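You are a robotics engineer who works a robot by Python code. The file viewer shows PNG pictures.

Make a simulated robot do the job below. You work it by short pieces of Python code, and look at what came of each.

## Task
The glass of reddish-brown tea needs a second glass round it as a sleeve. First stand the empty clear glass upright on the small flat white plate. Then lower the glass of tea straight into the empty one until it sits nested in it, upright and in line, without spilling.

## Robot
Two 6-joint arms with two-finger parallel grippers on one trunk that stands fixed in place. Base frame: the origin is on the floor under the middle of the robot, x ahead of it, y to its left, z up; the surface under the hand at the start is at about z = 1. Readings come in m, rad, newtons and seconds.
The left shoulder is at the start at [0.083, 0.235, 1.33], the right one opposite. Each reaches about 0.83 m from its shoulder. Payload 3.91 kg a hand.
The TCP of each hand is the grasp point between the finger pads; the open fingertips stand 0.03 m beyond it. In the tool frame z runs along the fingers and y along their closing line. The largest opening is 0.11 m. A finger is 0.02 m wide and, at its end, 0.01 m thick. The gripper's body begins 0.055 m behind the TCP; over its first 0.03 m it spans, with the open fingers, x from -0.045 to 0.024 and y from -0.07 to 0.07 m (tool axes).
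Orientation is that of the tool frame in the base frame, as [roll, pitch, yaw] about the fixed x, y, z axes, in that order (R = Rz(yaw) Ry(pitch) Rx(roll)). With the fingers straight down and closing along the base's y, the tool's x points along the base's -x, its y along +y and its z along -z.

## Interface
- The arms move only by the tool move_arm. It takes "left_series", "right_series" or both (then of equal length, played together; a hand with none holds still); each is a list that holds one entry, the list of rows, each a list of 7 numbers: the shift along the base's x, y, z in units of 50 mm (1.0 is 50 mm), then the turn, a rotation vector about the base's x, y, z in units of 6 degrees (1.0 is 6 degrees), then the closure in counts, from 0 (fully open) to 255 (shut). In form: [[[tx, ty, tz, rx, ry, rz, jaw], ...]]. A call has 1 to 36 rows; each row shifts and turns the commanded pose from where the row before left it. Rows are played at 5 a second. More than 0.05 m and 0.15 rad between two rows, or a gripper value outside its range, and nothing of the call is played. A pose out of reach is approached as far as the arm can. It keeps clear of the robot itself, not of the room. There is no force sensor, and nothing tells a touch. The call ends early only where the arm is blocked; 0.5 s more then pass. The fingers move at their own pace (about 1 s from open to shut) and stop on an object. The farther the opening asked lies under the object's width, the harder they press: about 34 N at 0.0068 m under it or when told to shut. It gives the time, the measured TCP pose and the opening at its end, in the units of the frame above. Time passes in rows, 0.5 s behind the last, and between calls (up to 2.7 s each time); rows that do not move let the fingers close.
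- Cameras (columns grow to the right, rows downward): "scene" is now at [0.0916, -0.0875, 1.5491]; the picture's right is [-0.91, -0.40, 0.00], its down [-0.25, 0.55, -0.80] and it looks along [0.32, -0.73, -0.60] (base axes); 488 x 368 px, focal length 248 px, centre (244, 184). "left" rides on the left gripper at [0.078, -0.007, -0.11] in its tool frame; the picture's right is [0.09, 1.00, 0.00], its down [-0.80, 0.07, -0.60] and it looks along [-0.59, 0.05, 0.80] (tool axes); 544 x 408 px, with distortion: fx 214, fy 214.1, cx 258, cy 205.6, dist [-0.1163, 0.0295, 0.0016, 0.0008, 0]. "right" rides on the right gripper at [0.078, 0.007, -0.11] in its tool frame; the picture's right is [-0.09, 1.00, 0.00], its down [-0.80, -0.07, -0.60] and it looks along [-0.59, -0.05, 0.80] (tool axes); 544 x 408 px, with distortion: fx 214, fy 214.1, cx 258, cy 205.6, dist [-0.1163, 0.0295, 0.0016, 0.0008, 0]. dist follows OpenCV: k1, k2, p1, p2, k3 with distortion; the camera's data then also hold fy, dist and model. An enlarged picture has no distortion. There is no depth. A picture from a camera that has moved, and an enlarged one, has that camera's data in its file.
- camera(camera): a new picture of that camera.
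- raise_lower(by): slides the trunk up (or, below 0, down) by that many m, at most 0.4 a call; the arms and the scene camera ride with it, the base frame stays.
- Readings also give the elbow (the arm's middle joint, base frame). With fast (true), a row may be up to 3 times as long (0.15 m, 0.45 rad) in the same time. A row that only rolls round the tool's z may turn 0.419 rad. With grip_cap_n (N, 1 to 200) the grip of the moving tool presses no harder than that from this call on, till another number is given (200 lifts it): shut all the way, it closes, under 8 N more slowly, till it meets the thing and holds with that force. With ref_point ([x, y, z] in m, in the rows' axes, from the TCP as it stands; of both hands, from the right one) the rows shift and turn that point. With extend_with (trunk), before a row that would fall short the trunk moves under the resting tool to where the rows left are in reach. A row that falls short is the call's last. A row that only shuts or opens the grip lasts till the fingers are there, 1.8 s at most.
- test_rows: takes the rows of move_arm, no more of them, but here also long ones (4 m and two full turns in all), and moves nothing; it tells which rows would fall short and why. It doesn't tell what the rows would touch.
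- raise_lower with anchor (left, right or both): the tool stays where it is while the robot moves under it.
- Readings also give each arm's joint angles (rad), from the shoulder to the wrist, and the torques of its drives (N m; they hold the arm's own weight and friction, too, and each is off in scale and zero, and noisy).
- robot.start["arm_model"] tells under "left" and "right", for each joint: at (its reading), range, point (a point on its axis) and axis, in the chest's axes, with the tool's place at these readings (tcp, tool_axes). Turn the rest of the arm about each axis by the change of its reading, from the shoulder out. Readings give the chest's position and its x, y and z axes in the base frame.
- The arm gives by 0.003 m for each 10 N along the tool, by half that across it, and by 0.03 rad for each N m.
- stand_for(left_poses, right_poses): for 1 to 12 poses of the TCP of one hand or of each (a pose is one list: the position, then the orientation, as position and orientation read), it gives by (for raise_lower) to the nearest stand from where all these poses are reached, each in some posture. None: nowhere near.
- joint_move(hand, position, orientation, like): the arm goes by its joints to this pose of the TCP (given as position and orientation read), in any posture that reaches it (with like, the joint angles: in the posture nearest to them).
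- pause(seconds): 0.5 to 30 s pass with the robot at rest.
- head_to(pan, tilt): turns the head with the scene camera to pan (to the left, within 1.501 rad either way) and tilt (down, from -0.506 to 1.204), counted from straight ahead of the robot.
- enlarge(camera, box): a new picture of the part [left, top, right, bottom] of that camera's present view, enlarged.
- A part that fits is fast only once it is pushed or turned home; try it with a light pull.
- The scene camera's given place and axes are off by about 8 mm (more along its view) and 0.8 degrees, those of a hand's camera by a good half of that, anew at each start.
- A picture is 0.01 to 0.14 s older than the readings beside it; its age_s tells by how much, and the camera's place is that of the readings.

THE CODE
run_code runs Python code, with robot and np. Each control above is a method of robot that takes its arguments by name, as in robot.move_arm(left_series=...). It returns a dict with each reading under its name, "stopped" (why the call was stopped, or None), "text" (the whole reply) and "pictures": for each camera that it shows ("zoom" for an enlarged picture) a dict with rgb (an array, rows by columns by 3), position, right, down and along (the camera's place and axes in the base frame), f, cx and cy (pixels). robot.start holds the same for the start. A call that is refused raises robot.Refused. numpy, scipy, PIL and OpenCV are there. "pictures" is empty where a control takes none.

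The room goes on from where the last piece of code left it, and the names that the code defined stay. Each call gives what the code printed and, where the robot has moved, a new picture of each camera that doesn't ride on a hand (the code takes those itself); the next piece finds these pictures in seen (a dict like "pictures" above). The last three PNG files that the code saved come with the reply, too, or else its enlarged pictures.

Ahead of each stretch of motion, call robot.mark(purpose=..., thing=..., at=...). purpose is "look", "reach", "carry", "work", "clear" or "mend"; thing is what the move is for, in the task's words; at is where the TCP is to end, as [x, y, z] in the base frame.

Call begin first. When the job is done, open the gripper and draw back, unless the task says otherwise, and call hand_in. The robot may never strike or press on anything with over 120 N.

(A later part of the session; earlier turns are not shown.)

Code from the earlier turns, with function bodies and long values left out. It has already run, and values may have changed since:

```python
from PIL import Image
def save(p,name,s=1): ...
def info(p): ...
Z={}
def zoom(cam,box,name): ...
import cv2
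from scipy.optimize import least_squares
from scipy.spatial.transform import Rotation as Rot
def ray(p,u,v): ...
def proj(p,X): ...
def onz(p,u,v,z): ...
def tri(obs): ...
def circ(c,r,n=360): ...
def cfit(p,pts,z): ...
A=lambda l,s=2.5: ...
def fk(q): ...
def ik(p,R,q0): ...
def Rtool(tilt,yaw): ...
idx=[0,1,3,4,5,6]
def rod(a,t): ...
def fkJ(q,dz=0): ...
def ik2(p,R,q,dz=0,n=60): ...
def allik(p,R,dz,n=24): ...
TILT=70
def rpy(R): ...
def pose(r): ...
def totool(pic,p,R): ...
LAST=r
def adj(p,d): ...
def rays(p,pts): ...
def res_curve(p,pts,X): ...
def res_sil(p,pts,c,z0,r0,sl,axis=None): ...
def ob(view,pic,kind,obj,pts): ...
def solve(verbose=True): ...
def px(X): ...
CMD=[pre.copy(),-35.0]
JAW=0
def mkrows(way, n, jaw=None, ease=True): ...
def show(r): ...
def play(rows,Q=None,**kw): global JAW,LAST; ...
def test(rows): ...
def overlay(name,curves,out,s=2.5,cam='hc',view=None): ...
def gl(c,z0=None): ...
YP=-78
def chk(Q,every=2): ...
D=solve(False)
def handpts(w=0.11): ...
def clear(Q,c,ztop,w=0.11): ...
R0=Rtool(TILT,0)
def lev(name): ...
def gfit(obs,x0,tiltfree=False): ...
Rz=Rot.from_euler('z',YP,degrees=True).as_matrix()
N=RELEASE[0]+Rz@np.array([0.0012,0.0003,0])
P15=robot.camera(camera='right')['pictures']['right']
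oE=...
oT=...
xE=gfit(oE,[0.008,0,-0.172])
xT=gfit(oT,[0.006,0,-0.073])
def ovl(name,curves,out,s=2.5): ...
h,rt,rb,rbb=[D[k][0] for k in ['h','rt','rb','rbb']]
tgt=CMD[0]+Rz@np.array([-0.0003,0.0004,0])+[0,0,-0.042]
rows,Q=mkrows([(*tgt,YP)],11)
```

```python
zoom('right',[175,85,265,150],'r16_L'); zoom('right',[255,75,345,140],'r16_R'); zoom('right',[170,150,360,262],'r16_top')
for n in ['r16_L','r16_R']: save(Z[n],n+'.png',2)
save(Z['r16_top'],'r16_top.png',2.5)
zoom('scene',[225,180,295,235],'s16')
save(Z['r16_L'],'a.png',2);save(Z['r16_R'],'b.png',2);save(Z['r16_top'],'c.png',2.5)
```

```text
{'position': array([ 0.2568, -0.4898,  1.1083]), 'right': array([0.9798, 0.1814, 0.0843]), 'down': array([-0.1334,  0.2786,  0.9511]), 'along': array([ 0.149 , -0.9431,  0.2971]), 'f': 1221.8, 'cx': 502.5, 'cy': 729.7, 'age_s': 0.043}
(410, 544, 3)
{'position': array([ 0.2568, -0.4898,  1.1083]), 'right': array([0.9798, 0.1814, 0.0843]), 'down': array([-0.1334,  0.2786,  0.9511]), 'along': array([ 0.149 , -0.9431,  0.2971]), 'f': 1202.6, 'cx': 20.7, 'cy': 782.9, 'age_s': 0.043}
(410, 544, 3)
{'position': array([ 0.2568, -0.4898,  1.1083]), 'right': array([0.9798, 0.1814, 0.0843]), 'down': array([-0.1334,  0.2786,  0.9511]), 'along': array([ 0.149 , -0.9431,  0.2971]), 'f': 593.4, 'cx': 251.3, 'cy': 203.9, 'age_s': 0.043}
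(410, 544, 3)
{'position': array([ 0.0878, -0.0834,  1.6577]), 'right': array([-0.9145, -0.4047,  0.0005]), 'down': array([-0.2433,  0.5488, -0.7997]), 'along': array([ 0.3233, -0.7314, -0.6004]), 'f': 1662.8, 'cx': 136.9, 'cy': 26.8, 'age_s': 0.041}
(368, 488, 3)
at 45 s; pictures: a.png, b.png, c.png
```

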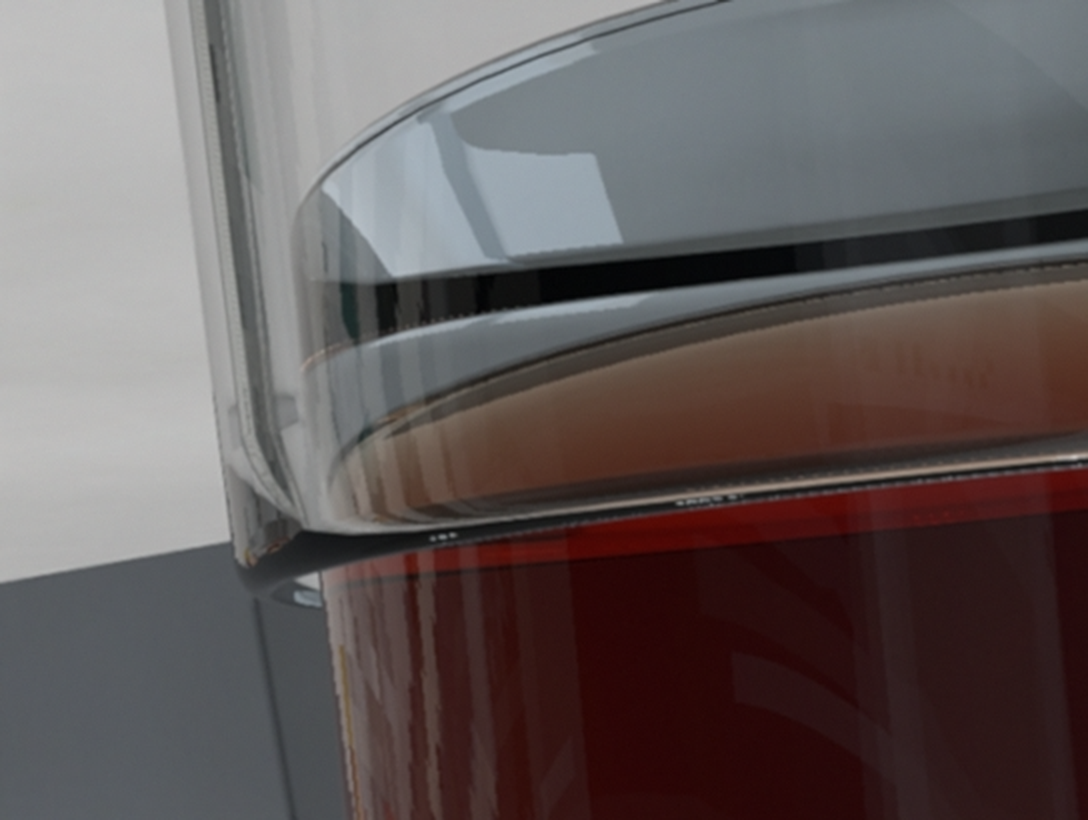

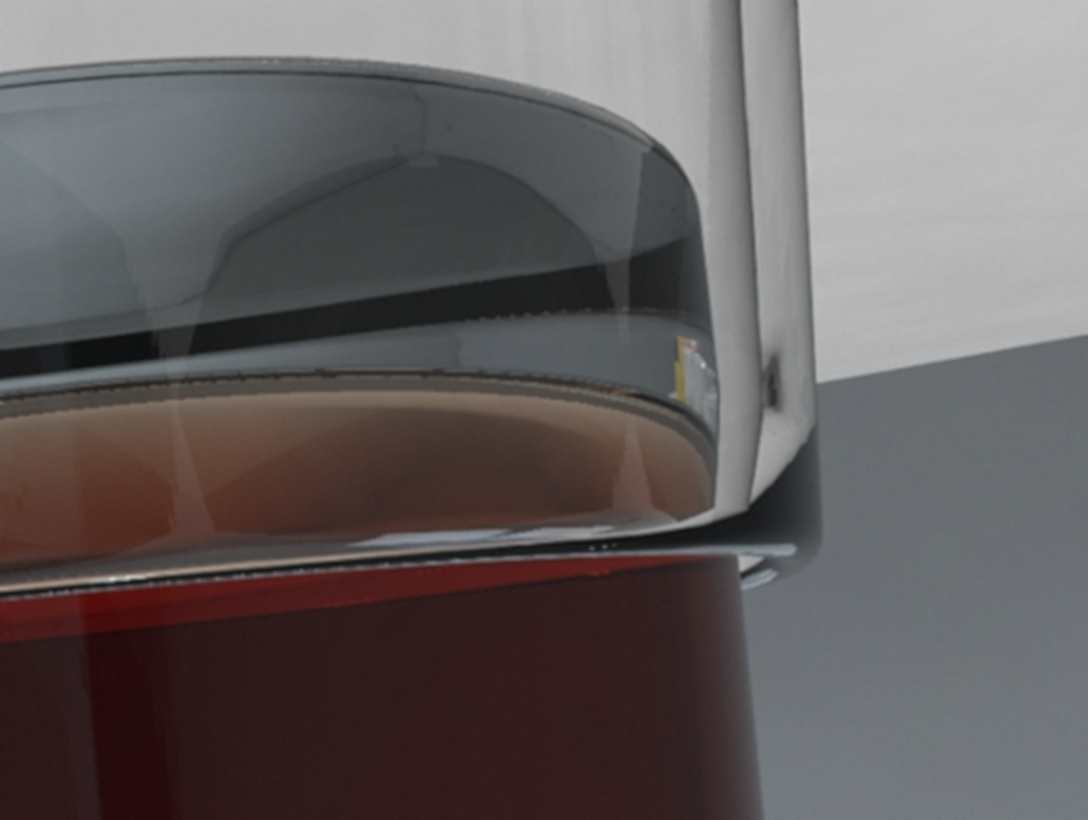

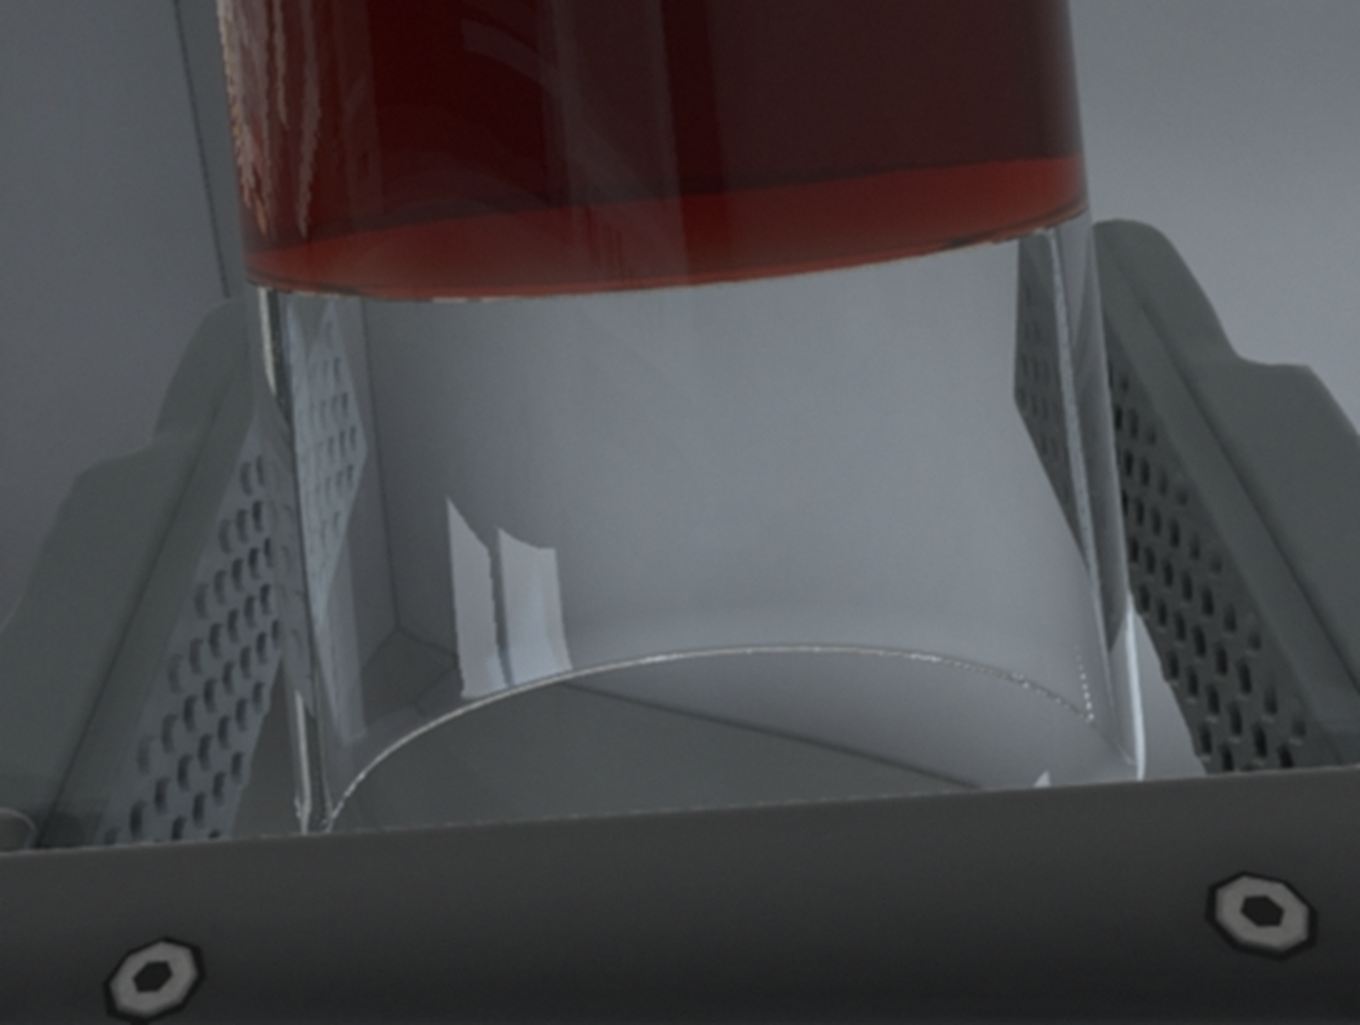

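```python
oE=[('r16_gap','sil',A([(300,10),(325,220),(350,420),(381,670),(992,10),(1003,250),(1016,560)])),
    ('r16_L','sil',A([(165,10),(198,280),(232,540)],2)),('r16_R','sil',A([(799,10),(817,380),(822,520)],2)),
    ('r16_L','rim',A([(243,584),(270,600),(318,608)],2)),('r16_R','rim',A([(815,556),(790,576),(748,591)],2))]
oT=[('r16_top','sil',A([(221,20),(233,140),(245,275),(298,815),(1070,20),(1088,210),(1134,600),(1145,770)])),
    ('r16_L','sil',A([(324,590),(355,810)],2)),('r16_R','sil',A([(741,570),(764,810)],2)),
    ('r16_gap','base',A([(550,459),(650,435),(750,426),(850,433)]))]
def gfit2(obs,x0,sig=0.2):
    h,rt,rb,rbb=[D[k][0] for k in ['h','rt','rb','rbb']]
    def f(x):
        Ax=Rot.from_rotvec([x[3],x[4],0]).as_matrix(); out=[]
        for nm,kind,pts in obs:
            p=lev(nm)
            if kind=='sil': out.append(res_sil(p,pts,x[:2],x[2],rb,(rt-rb)/h,Ax))
            elif kind=='base': out.append(res_curve(p,pts,circ([0,0,0],rbb,180)@Ax.T+x[:3]))
            elif kind=='rim': out.append(res_curve(p,pts,circ([0,0,h],rt,180)@Ax.T+x[:3]))
            elif kind=='farrim': out.append(res_curve(p,pts,circ([0,0,h],rt-0.0012,180)@Ax.T+x[:3])/2)
        out.append(x[3:5]/sig); return np.concatenate(out)
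    s=least_squares(f,np.r_[x0,0,0],x_scale=[.001]*3+[.01]*2); sd=np.sqrt(np.diag(np.linalg.inv(s.jac.T@s.jac)))
    top=s.x[:3]+Rot.from_rotvec([s.x[3],s.x[4],0]).apply([0,0,h])
    print('base',(s.x[:3]*1000).round(1),'top',(top*1000).round(1),'tilt deg',np.degrees(s.x[3:]).round(2),'sd',(sd[:3]*1000).round(2),np.degrees(sd[3:]).round(2),'rms',s.fun.std().round(2)); return s.x
oT.append(('r16_top','farrim',A([(400,741),(520,685),(660,655),(800,647),(930,657),(1020,682)])))
xE=gfit2(oE,[0.012,0,-0.14]); xT=gfit2(oT,[0.012,0,-0.066])
p,R=pose(LAST); L2W=R@R0.T
for nm,x in (('E',xE),('T',xT)):
    Ax=Rot.from_rotvec([x[3],x[4],0]).as_matrix(); print(nm,'base',p+L2W@x[:3],'top',p+L2W@(x[:3]+Ax@[0,0,h]),'axis',L2W@Ax[:,2])
```

```text
base [  10.6   -0.8 -140.3] top [ 12.1  -0.8 -48.7] tilt deg [0.02 0.91] sd [0.36 0.09 0.05] [0.06 0.21] rms 0.58
base [ 14.6  -0.9 -64.1] top [ 4.8  0.7 26.9] tilt deg [-1.03 -6.14] sd [0.25 0.09 0.11] [0.12 0.23] rms 0.92
E base [ 0.2795 -0.6309  1.0059] top [ 0.2792 -0.6309  1.0975] axis [-0.0028 -0.0001  1.    ]
T base [ 0.2798 -0.6337  1.0821] top [ 0.2788 -0.6224  1.173 ] axis [-0.0109  0.1236  0.9923]
at 45 s; pictures: none, as the robot has not moved
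```

```python
# gravity model fitted from earlier readings (empty hand and loaded), to get the residual wrench
free=[([0.124,0.396,0,1.813,-0.429,-1.004,0.852],[9.11,6.19,5.74,-0.58,0.54,0.03],0),
([0.325,0.45,0,1.288,-0.476,-0.691,1.002],[12.43,7.2,6.03,-0.43,0.35,-0.03],0),
([-0.473,0.82,0,1.995,-0.476,-1.504,1.716],[0.47,9.2,3.62,-0.86,-0.29,-0.02],0),
([0.314,0.454,0,1.274,-0.487,-0.67,1.023],[12.94,8.15,5.57,-0.46,0.38,0.0],0),
([-0.459,0.777,0,1.934,-0.511,-1.445,1.716],[0.0,9.19,3.71,-0.91,-0.19,0.0],0),
([0.25,0.73,0,1.068,-0.478,-0.717,1.381],[10.67,12.54,4.8,-0.56,0.03,0.0],0),
([0.311,0.464,0,1.309,-0.452,-0.7,0.991],[14.08,8.26,6.9,-0.85,0.61,-0.01],1),
([-0.468,0.805,0,1.96,-0.489,-1.471,1.719],[0.97,10.55,4.37,-1.44,-0.27,0.0],1),
([0.239,0.747,0,1.115,-0.44,-0.75,1.347],[11.94,14.36,5.32,-1.16,0.37,0.05],2),
([-0.552,1.187,0,2.189,-0.175,-1.702,1.892],[1.09,12.4,2.83,-1.55,-0.56,0.03],2)]
for q,t,k in free:
    J=fkJ(np.array(q),0.109)[3]; print(k,np.array(t),'dz/dq',J[2].round(3))
q=np.array(LAST['right_joint angles']); J=fkJ(q,0.109)[3]; print(J.round(3))
ref=np.array([1.15,11.7,3.7,-1.6,-0.45,0.03]); tau=np.array(LAST['right_joint torques'])[idx]
W=-np.linalg.solve(J.T,tau-ref); print('wrench on tool',W)
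sg=np.array([.5,.5,.4,.15,.1,.05]); F=np.linalg.lstsq((J[:3].T)/sg[:,None],-(tau-ref)/sg,rcond=None)[0]; print('force only',F,(tau-ref)+J[:3].T@F)
```

```text
0 [ 9.11  6.19  5.74 -0.58  0.54  0.03] dz/dq [ 0.474  0.222  0.393 -0.113  0.117 -0.   ]
0 [12.43  7.2   6.03 -0.43  0.35 -0.03] dz/dq [ 0.553  0.3    0.402 -0.096  0.096 -0.   ]
0 [ 0.47  9.2   3.62 -0.86 -0.29 -0.02] dz/dq [ 0.188  0.319  0.189 -0.176 -0.025 -0.   ]
0 [12.94  8.15  5.57 -0.46  0.38  0.  ] dz/dq [ 0.549  0.303  0.401 -0.095  0.093 -0.   ]
0 [ 0.    9.19  3.71 -0.91 -0.19  0.  ] dz/dq [ 0.19   0.325  0.199 -0.175 -0.026 -0.   ]
0 [10.67 12.54  4.8  -0.56  0.03  0.  ] dz/dq [ 0.458  0.481  0.305 -0.115  0.035 -0.   ]
1 [14.08  8.26  6.9  -0.85  0.61 -0.01] dz/dq [ 0.548  0.303  0.399 -0.096  0.098 -0.   ]
1 [ 0.97 10.55  4.37 -1.44 -0.27  0.  ] dz/dq [ 0.189  0.324  0.192 -0.176 -0.027 -0.   ]
2 [11.94 14.36  5.32 -1.16  0.37  0.05] dz/dq [ 0.457  0.48   0.302 -0.119  0.04  -0.   ]
2 [ 1.09 12.4   2.83 -1.55 -0.56  0.03] dz/dq [ 0.189  0.305  0.09  -0.168 -0.056 -0.   ]
[[ 0.396  0.144  0.146 -0.047  0.18  -0.   ]
 [ 0.049 -0.164  0.275  0.053  0.051  0.   ]
 [ 0.192  0.315  0.148 -0.176 -0.033 -0.   ]
 [-0.001 -0.879  0.319  0.937  0.25   0.201]
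 [-0.969  0.119 -0.575  0.31  -0.277 -0.922]
 [ 0.248  0.462  0.754 -0.16   0.928 -0.33 ]]
wrench on tool [-2.6238  1.0948 24.1038  0.0619  0.0928 -0.1651]
force only [-3.4647  1.0878 23.9137] [-0.2393 -0.0598  0.0055 -0.0401  0.018   0.0187]
at 45 s; pictures: none, as the robot has not moved
```

```python
CR=Rtool(TILT,CMD[1]); CP=CMD[0].copy()
def go(p1,R1,n,jaw=None,ease=True,**kw):
    global CP,CR,LAST,JAW
    u=np.linspace(0,1,n+1); u=(1-np.cos(np.pi*u))/2 if ease else u; du=np.diff(u)
    w=Rot.from_matrix(R1@CR.T).as_rotvec(); dp=np.array(p1)-CP
    j=JAW if jaw is None else jaw
    rows=[[float(x) for x in (*(dp*d/0.05),*(np.degrees(w)*d/6),j)] for d in du]
    r=robot.move_arm(right_series=[rows],**kw); LAST=r; JAW=j; CP=np.array(p1,float); CR=R1
    p,R=pose(r); print('t',r['time_s'],r['stopped'],'pos',p,'err mm',((p-CP)*1000).round(1),'rot err',Rot.from_matrix(R@CR.T).as_rotvec().round(4),'w',r['right_grip_width'],'tau',r['right_joint torques'])
    return r
EC=np.array([0.2793,-0.6309]); ZR=1.0975
b_tool=R0.T@xT[:3]; a_tool=R0.T@Rot.from_rotvec([xT[3],xT[4],0]).as_matrix()[:,2]
def upright(R,a_tool):
    a=R@a_tool; ax=np.cross(a,[0,0,1]); return Rot.from_rotvec(ax/np.linalg.norm(ax)*np.arcsin(np.linalg.norm(ax))).as_matrix()@R
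R1=upright(CR,a_tool); p1=np.array([*EC,1.085])-R1@b_tool
print(p1,CP,np.degrees(Rot.from_matrix(R1@CR.T).as_rotvec()))
print(ik2(p1,R1,q,0.109))
robot.mark(purpose='mend',thing='glass of reddish-brown tea',at=p1.tolist())
r=go(p1,R1,7)
zoom('right',[150,5,360,200],'r17_gap'); save(Z['r17_gap'],'r17_gap.png',2.5)
zoom('right',[170,150,360,262],'r17_top'); save(Z['r17_top'],'r17_top.png',2.5)
```

```text
[ 0.2775 -0.6234  1.1503] [ 0.2767 -0.6242  1.137 ] [6.2191 0.2681 0.    ]
(array([-0.5308,  1.1349,  0.    ,  2.1338, -0.1147, -1.615 ,  1.876 ]), np.float64(4.442165833117582e-08))
t 46.2 None pos [ 0.2777 -0.6216  1.1497] err mm [ 0.2  1.8 -0.6] rot err [ 0.0053  0.0001 -0.004 ] w 0.0761 tau [1.43, 12.44, -0.9, 3.24, -1.96, -0.74, 0.01]
{'position': array([ 0.2568, -0.4918,  1.1302]), 'right': array([0.9815, 0.1652, 0.0976]), 'down': array([-0.1233,  0.1531,  0.9805]), 'along': array([ 0.147 , -0.9743,  0.1707]), 'f': 397.8, 'cx': 279.0, 'cy': 419.9, 'age_s': 0.014}
(410, 544, 3)
{'position': array([ 0.2568, -0.4918,  1.1302]), 'right': array([0.9815, 0.1652, 0.0976]), 'down': array([-0.1233,  0.1531,  0.9805]), 'along': array([ 0.147 , -0.9743,  0.1707]), 'f': 593.4, 'cx': 251.3, 'cy': 203.9, 'age_s': 0.014}
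(410, 544, 3)
at 46 s; pictures: scene, r17_gap.png, r17_top.png
```

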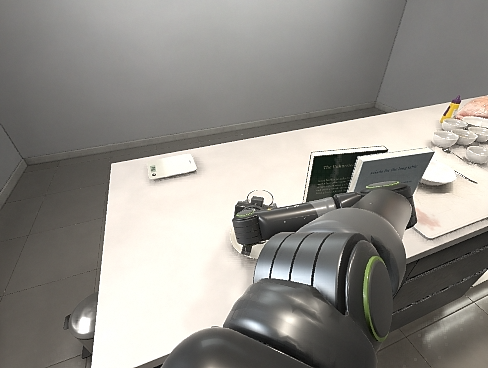

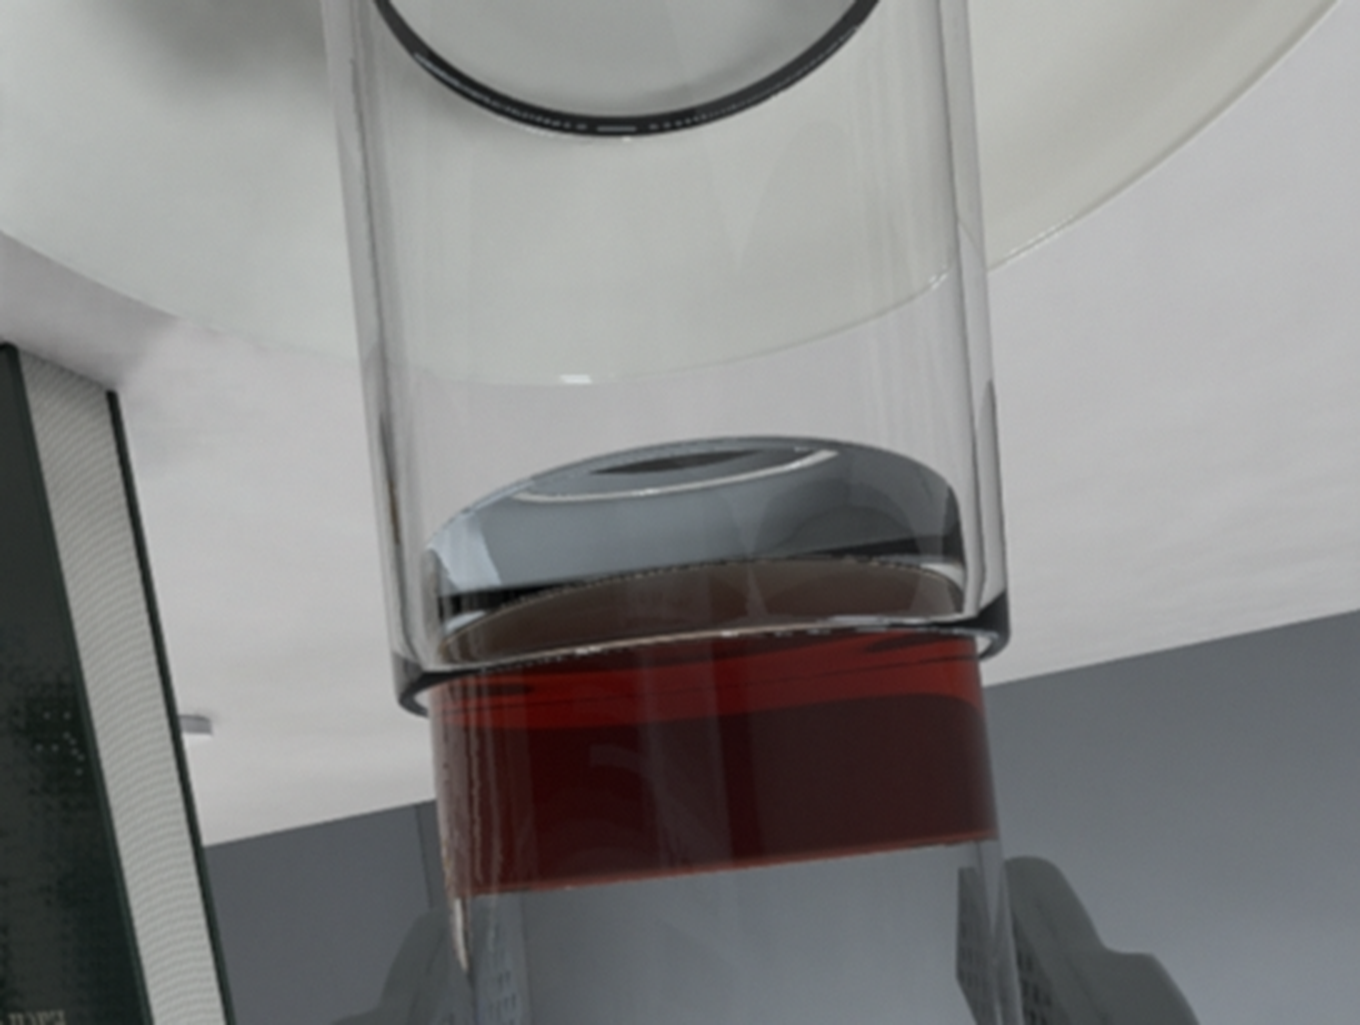

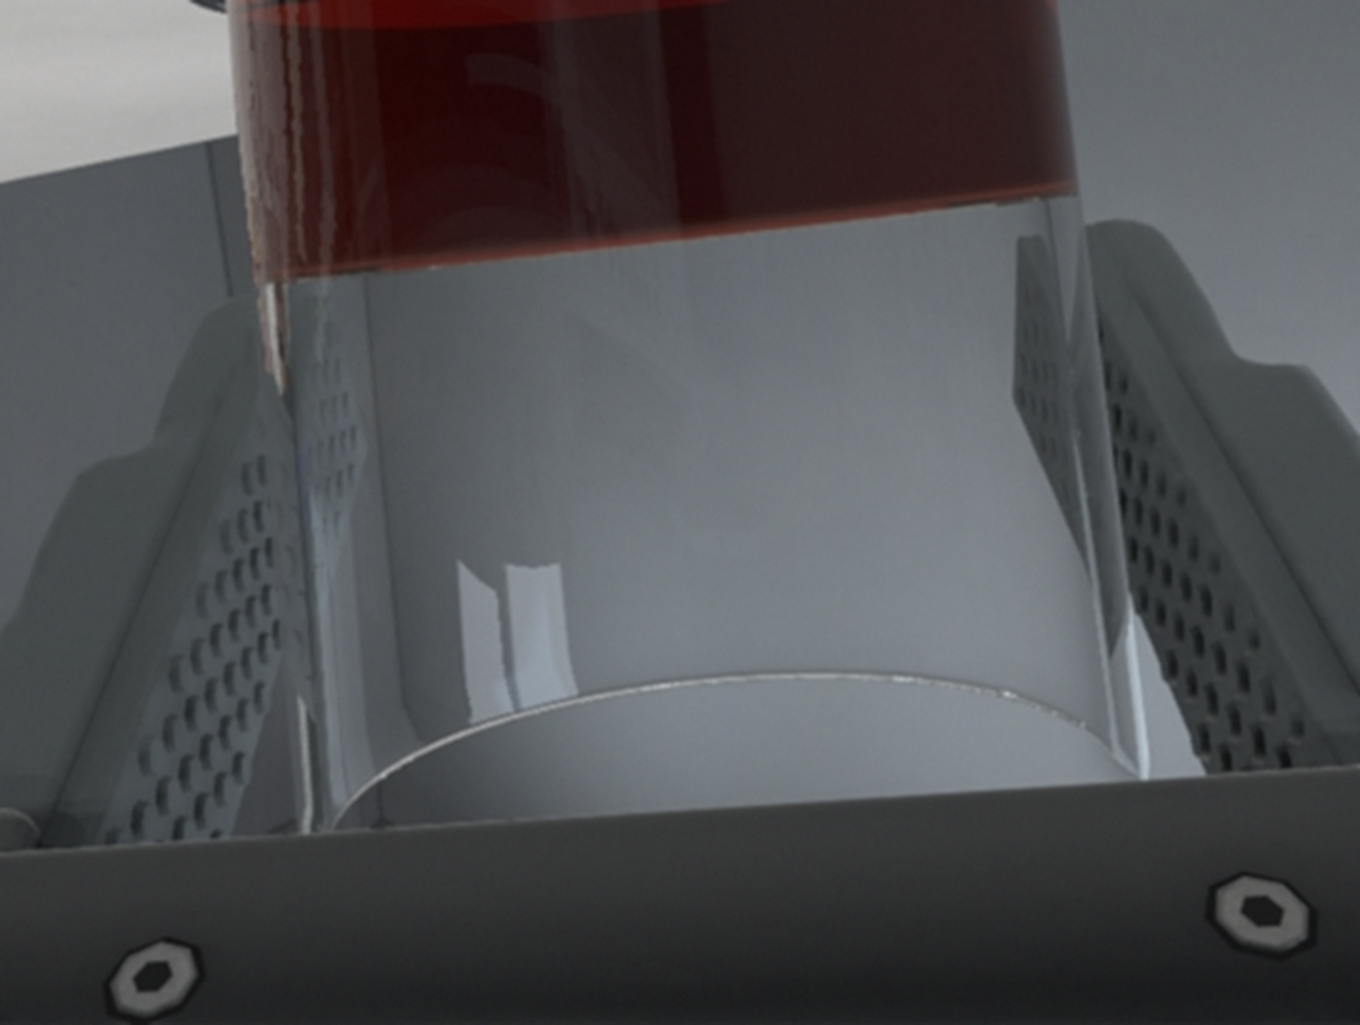

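```python
zoom('right',[175,85,265,150],'r17_L'); zoom('right',[255,75,345,140],'r17_R')
oE=[('r17_gap','sil',A([(321,10),(345,220),(369,440),(396,690),(969,10),(988,275),(1000,470),(1009,620)])),
    ('r17_gap','rim',A([(401,707),(425,718),(1006,645),(982,661)]))]
oT=[('r17_top','sil',A([(228,20),(239,135),(254,280),(303,820),(1058,20),(1079,190),(1133,600),(1150,770)])),
    ('r17_gap','sil',A([(430,730),(437,800),(981,670),(997,835)])),
    ('r17_gap','base',A([(550,471),(650,444),(750,434),(850,443)])),
    ('r17_top','farrim',A([(400,766),(520,711),(660,684),(800,675),(930,680),(1020,698)]))]
def both(oE,oT):
    xE=gfit2(oE,[0.02,0,-0.14]); xT=gfit2(oT,[0.015,0,-0.064])
    p,R=pose(LAST); L2W=R@R0.T; o={}
    for nm,x in (('E',xE),('T',xT)):
        Ax=Rot.from_rotvec([x[3],x[4],0]).as_matrix(); o[nm]=(x[:3],Ax); print(nm,'base',p+L2W@x[:3],'top',p+L2W@(x[:3]+Ax@[0,0,h]),'axis',L2W@Ax[:,2])
    b=o['E'][1].T@(o['T'][0]-o['E'][0]); a=o['E'][1].T@o['T'][1][:,2]
    print('tea in sleeve: offset mm',(b[:2]*1000).round(1),'depth',round((h-b[2])*1000,1),'lean deg (fwd,left)',np.degrees(a[:2]).round(1))
    return xE,xT
xE,xT=both(oE,oT)
def mdl(x):
    Ax=Rot.from_rotvec([x[3],x[4],0]).as_matrix(); return [circ([0,0,z],r,90)@Ax.T+x[:3] for z,r in ((0,rbb),(h,rt))]
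ovl('r17_gap',[(X,(0,255,0)) for X in mdl(xE)]+[(X,(255,255,0)) for X in mdl(xT)],'o1.png')
save(Z['r17_L'],'a.png',2);save(Z['r17_R'],'b.png',2)
```

```text
{'position': array([ 0.2568, -0.4918,  1.1302]), 'right': array([0.9815, 0.1652, 0.0976]), 'down': array([-0.1233,  0.1531,  0.9805]), 'along': array([ 0.147 , -0.9743,  0.1707]), 'f': 1221.8, 'cx': 502.5, 'cy': 729.7, 'age_s': 0.014}
(410, 544, 3)
{'position': array([ 0.2568, -0.4918,  1.1302]), 'right': array([0.9815, 0.1652, 0.0976]), 'down': array([-0.1233,  0.1531,  0.9805]), 'along': array([ 0.147 , -0.9743,  0.1707]), 'f': 1202.6, 'cx': 20.7, 'cy': 782.9, 'age_s': 0.014}
(410, 544, 3)
base [  20.2   -1.4 -139.1] top [ 16.3  -0.8 -47.6] tilt deg [-0.4  -2.44] sd [1.16 0.29 0.19] [0.26 1.01] rms 0.49
base [ 19.2  -1.5 -62.6] top [ 3.9  1.  27.6] tilt deg [-1.61 -9.63] sd [0.5  0.16 0.12] [0.16 0.33] rms 0.8
E base [ 0.2798 -0.6257  1.0092] top [ 0.2801 -0.6322  1.1006] axis [ 0.0025 -0.0707  0.9975]
T base [ 0.2798 -0.6335  1.0853] top [ 0.2796 -0.6283  1.1767] axis [-0.0024  0.0565  0.9984]
tea in sleeve: offset mm [ 2.2 -0.7] depth 15.2 lean deg (fwd,left) [-7.2  1.2]
at 46 s; pictures: o1.png, a.png, b.png
```

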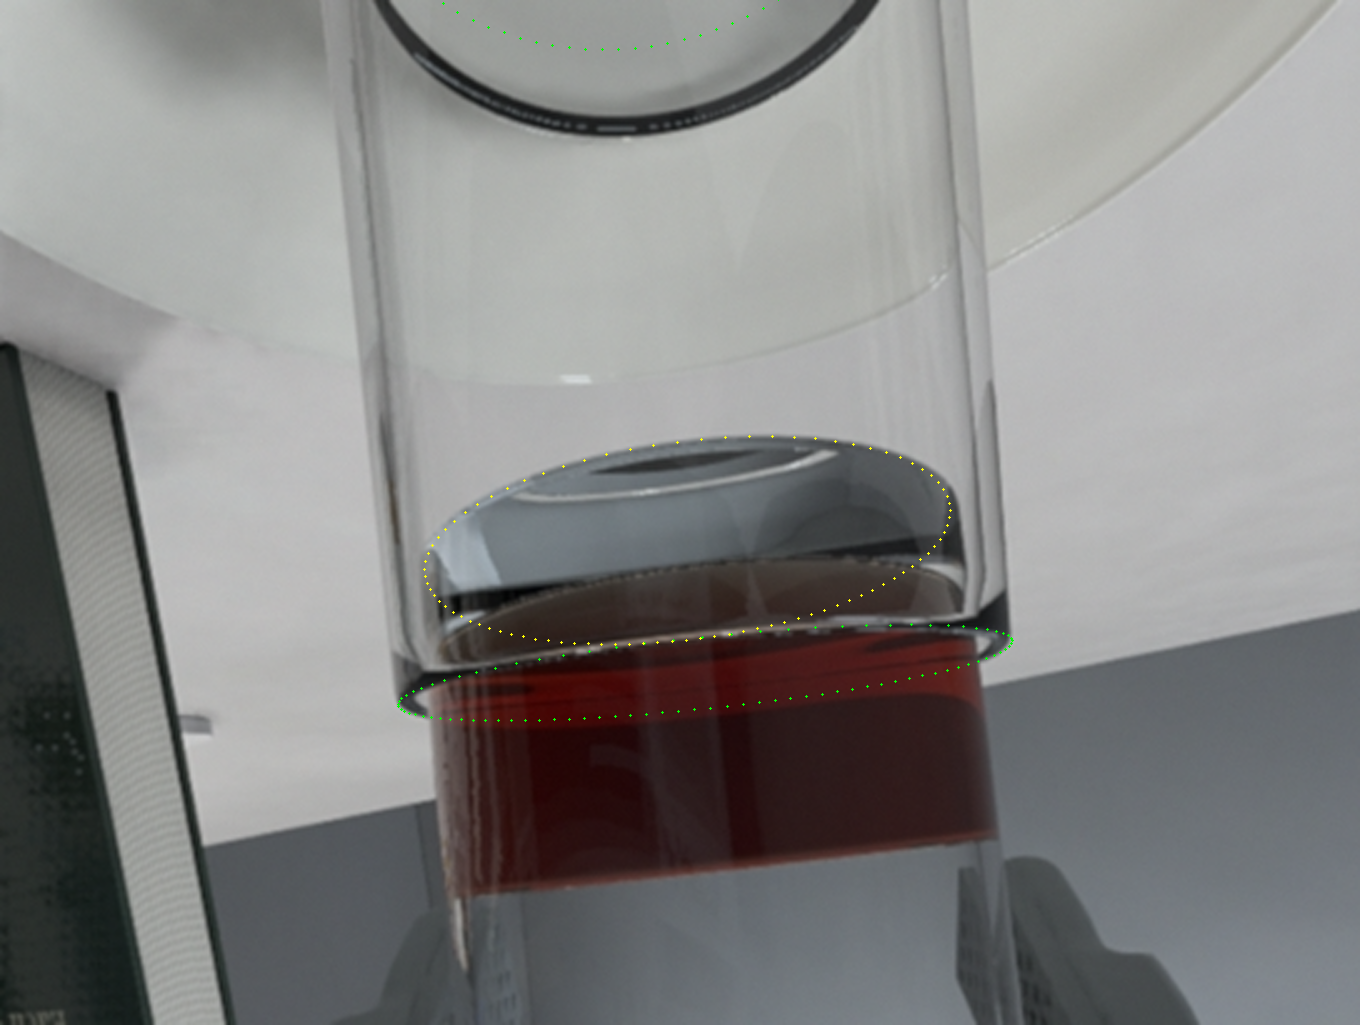

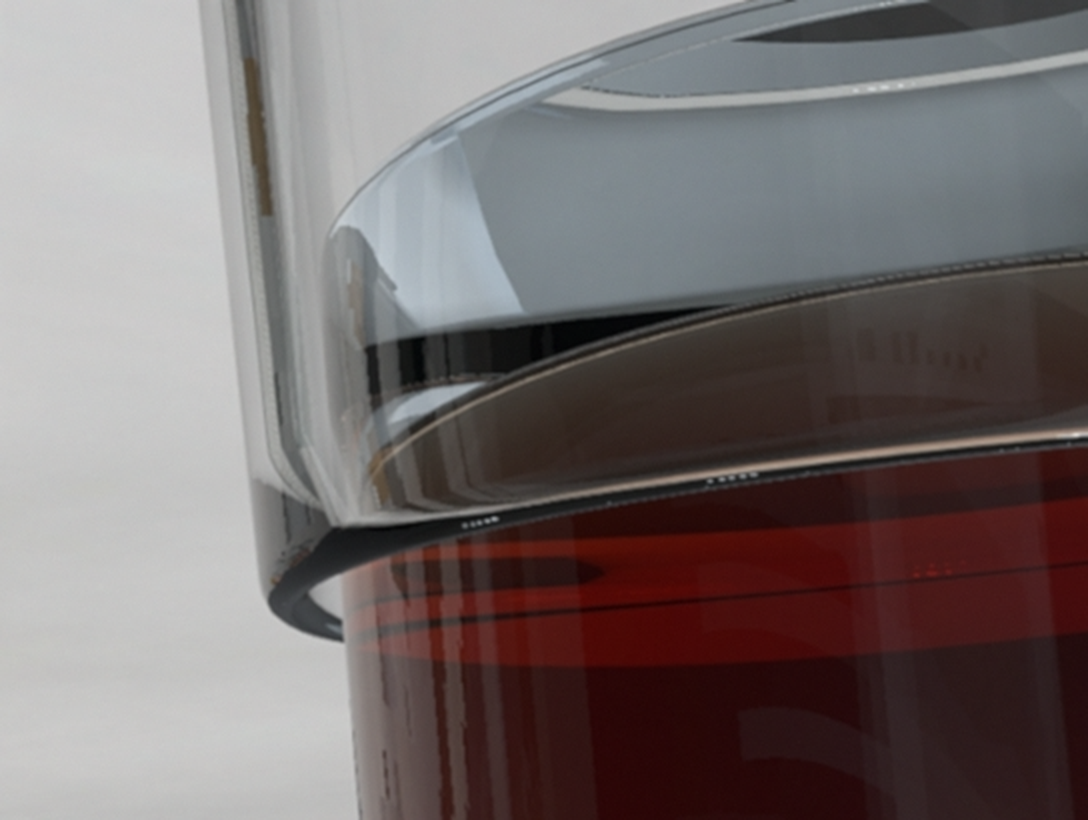

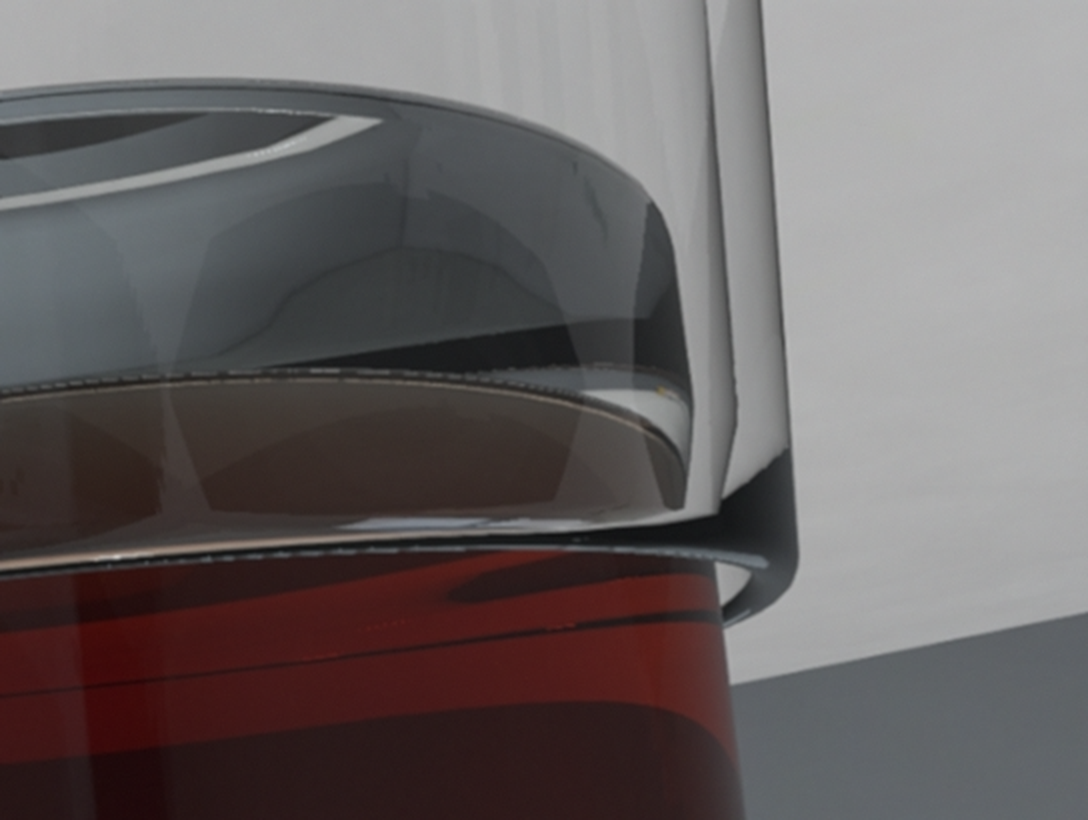

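```python
fw=Rz@np.array([1.,0,0]); lf=Rz@np.array([0,1.,0])
def force():
    q=np.array(LAST['right_joint angles']); J=fkJ(q,0.109)[3]; tau=np.array(LAST['right_joint torques'])[idx]
    F=np.linalg.lstsq((J[:3].T)/sg[:,None],-(tau-ref)/sg,rcond=None)[0]; print('force on hand (fwd,left,up)',round(F@fw,1),round(F@lf,1),round(F[2],1)); return F
force()
r=go(CP-0.003*fw+[0,0,-0.0075],CR,6); force()
zoom('right',[150,5,360,200],'r18_gap'); zoom('right',[170,150,360,262],'r18_top')
Image.fromarray(np.hstack([Z['r17_gap']['rgb'],Z['r18_gap']['rgb']])).resize((544*3,615),Image.LANCZOS).save('cmp.png')
save(Z['r18_gap'],'a.png',2.5); save(Z['r18_top'],'b.png',2.5)
```

```text
force on hand (fwd,left,up) -1.7 0.8 -1.8
t 47.6 None pos [ 0.2767 -0.617   1.1458] err mm [-0.2  3.5  3. ] rot err [-0.0055 -0.0022 -0.0021] w 0.0761 tau [-0.9, 8.71, -0.87, 1.28, -0.06, -0.05, 0.05]
force on hand (fwd,left,up) -4.0 0.1 11.4
{'position': array([ 0.2578, -0.4854,  1.1232]), 'right': array([0.9811, 0.1673, 0.0974]), 'down': array([-0.125 ,  0.1636,  0.9785]), 'along': array([ 0.1478, -0.9722,  0.1815]), 'f': 397.8, 'cx': 279.0, 'cy': 419.9, 'age_s': 0.018}
(410, 544, 3)
{'position': array([ 0.2578, -0.4854,  1.1232]), 'right': array([0.9811, 0.1673, 0.0974]), 'down': array([-0.125 ,  0.1636,  0.9785]), 'along': array([ 0.1478, -0.9722,  0.1815]), 'f': 593.4, 'cx': 251.3, 'cy': 203.9, 'age_s': 0.018}
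(410, 544, 3)
at 48 s; pictures: scene, cmp.png, a.png, b.png
```

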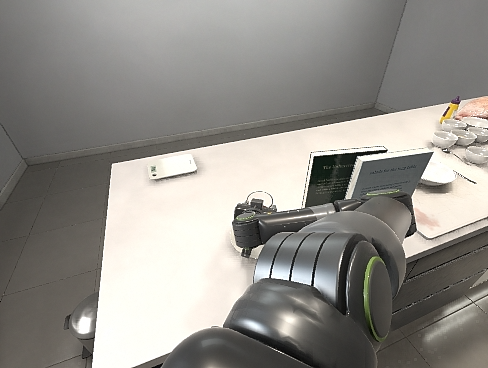

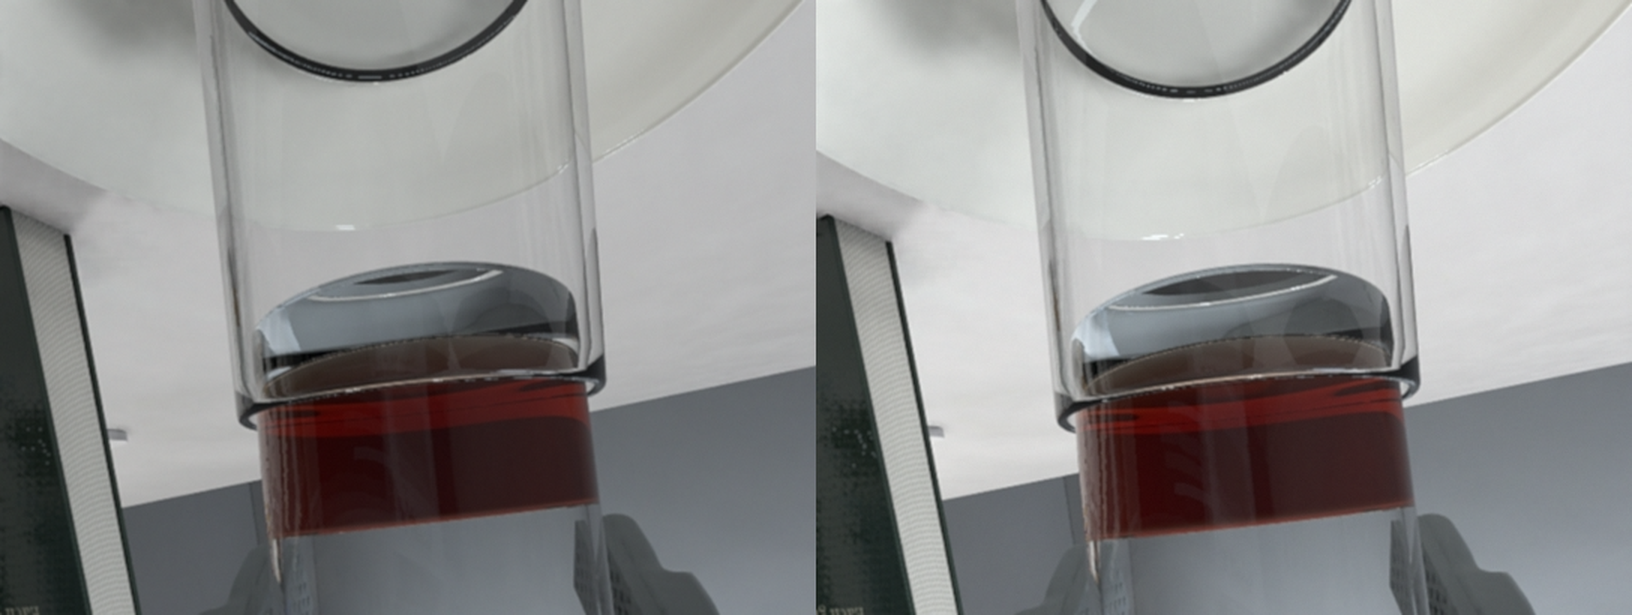

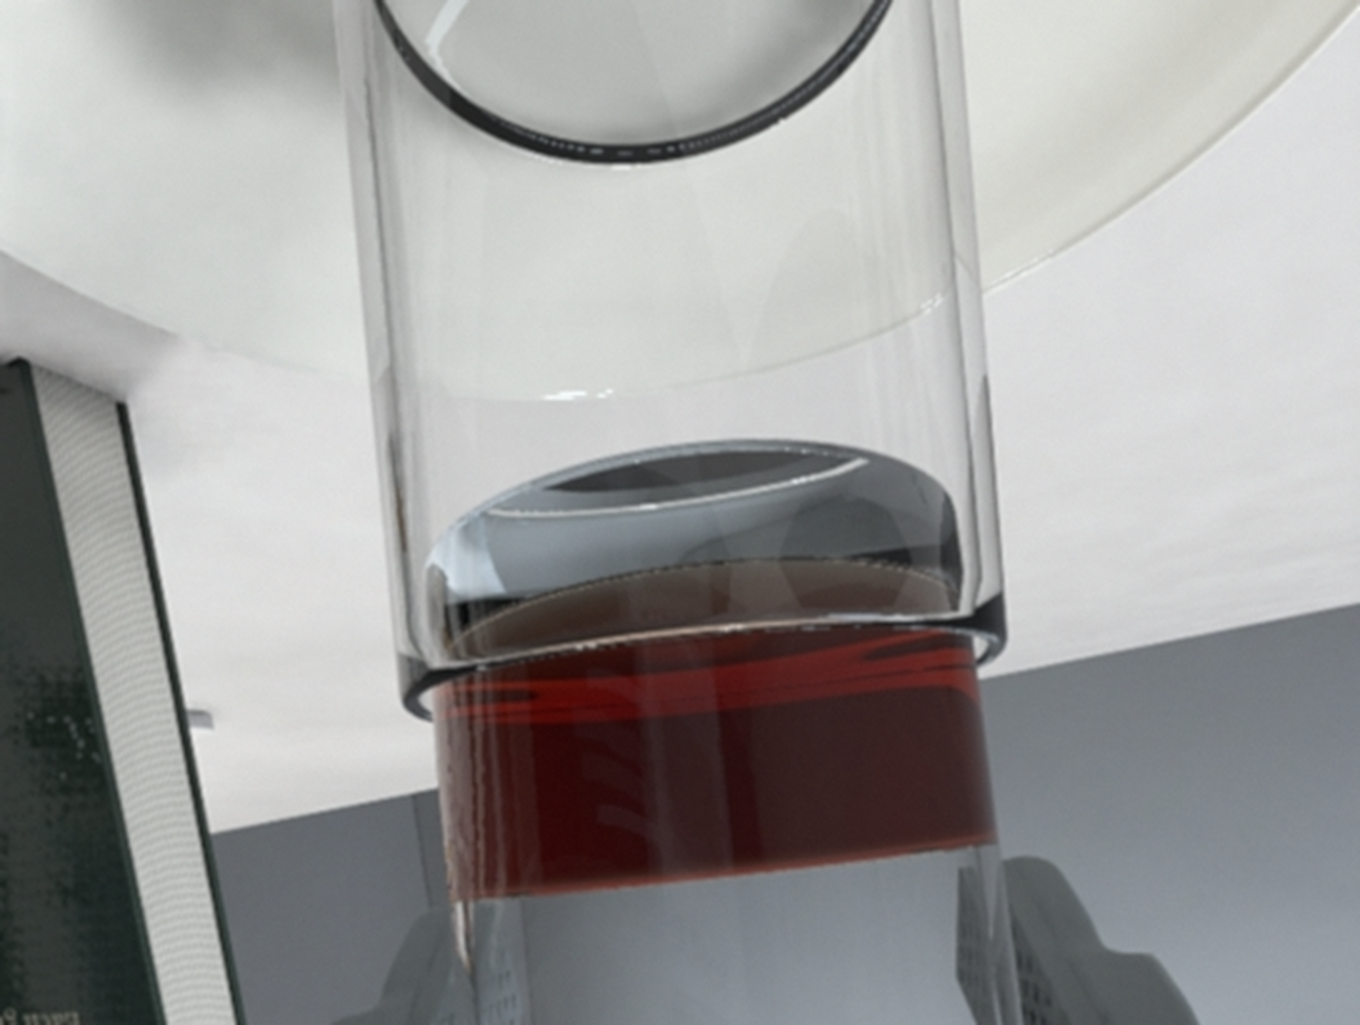

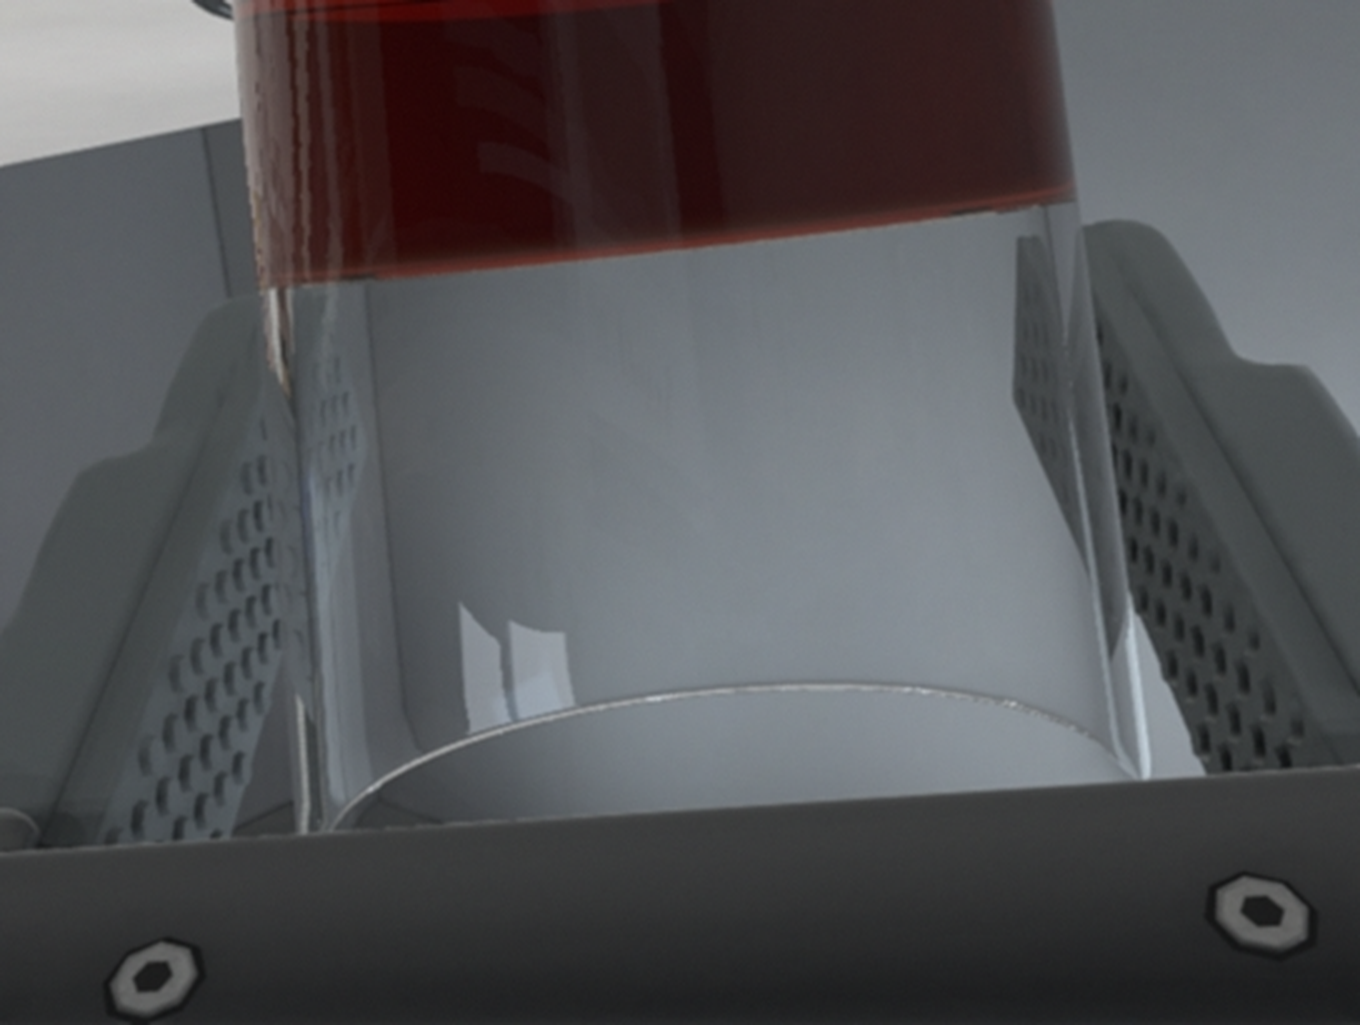

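```python
r=go(CP+0.0035*fw+[0,0,-0.0045],CR,5); force()
zoom('right',[150,5,360,200],'r19_gap'); zoom('right',[170,150,360,262],'r19_top')
Image.fromarray(np.hstack([Z['r18_gap']['rgb'],Z['r19_gap']['rgb']])).resize((544*3,615),Image.LANCZOS).save('cmp.png')
save(Z['r19_gap'],'a.png',2.5); save(Z['r19_top'],'b.png',2.5)
```

```text
t 48.7 None pos [ 0.2792 -0.6172  1.1473] err mm [1.6 6.7 9. ] rot err [-0.009   0.0007  0.0007] w 0.0761 tau [-2.08, 6.69, -0.87, -0.5, 1.13, 0.41, 0.17]
force on hand (fwd,left,up) -7.4 -0.8 20.3
{'position': array([ 0.2575, -0.4852,  1.1246]), 'right': array([0.9812, 0.1682, 0.0947]), 'down': array([-0.1233,  0.1685,  0.9779]), 'along': array([ 0.1486, -0.9713,  0.1861]), 'f': 397.8, 'cx': 279.0, 'cy': 419.9, 'age_s': 0.02}
(410, 544, 3)
{'position': array([ 0.2575, -0.4852,  1.1246]), 'right': array([0.9812, 0.1682, 0.0947]), 'down': array([-0.1233,  0.1685,  0.9779]), 'along': array([ 0.1486, -0.9713,  0.1861]), 'f': 593.4, 'cx': 251.3, 'cy': 203.9, 'age_s': 0.02}
(410, 544, 3)
at 49 s; pictures: scene, cmp.png, a.png, b.png
```

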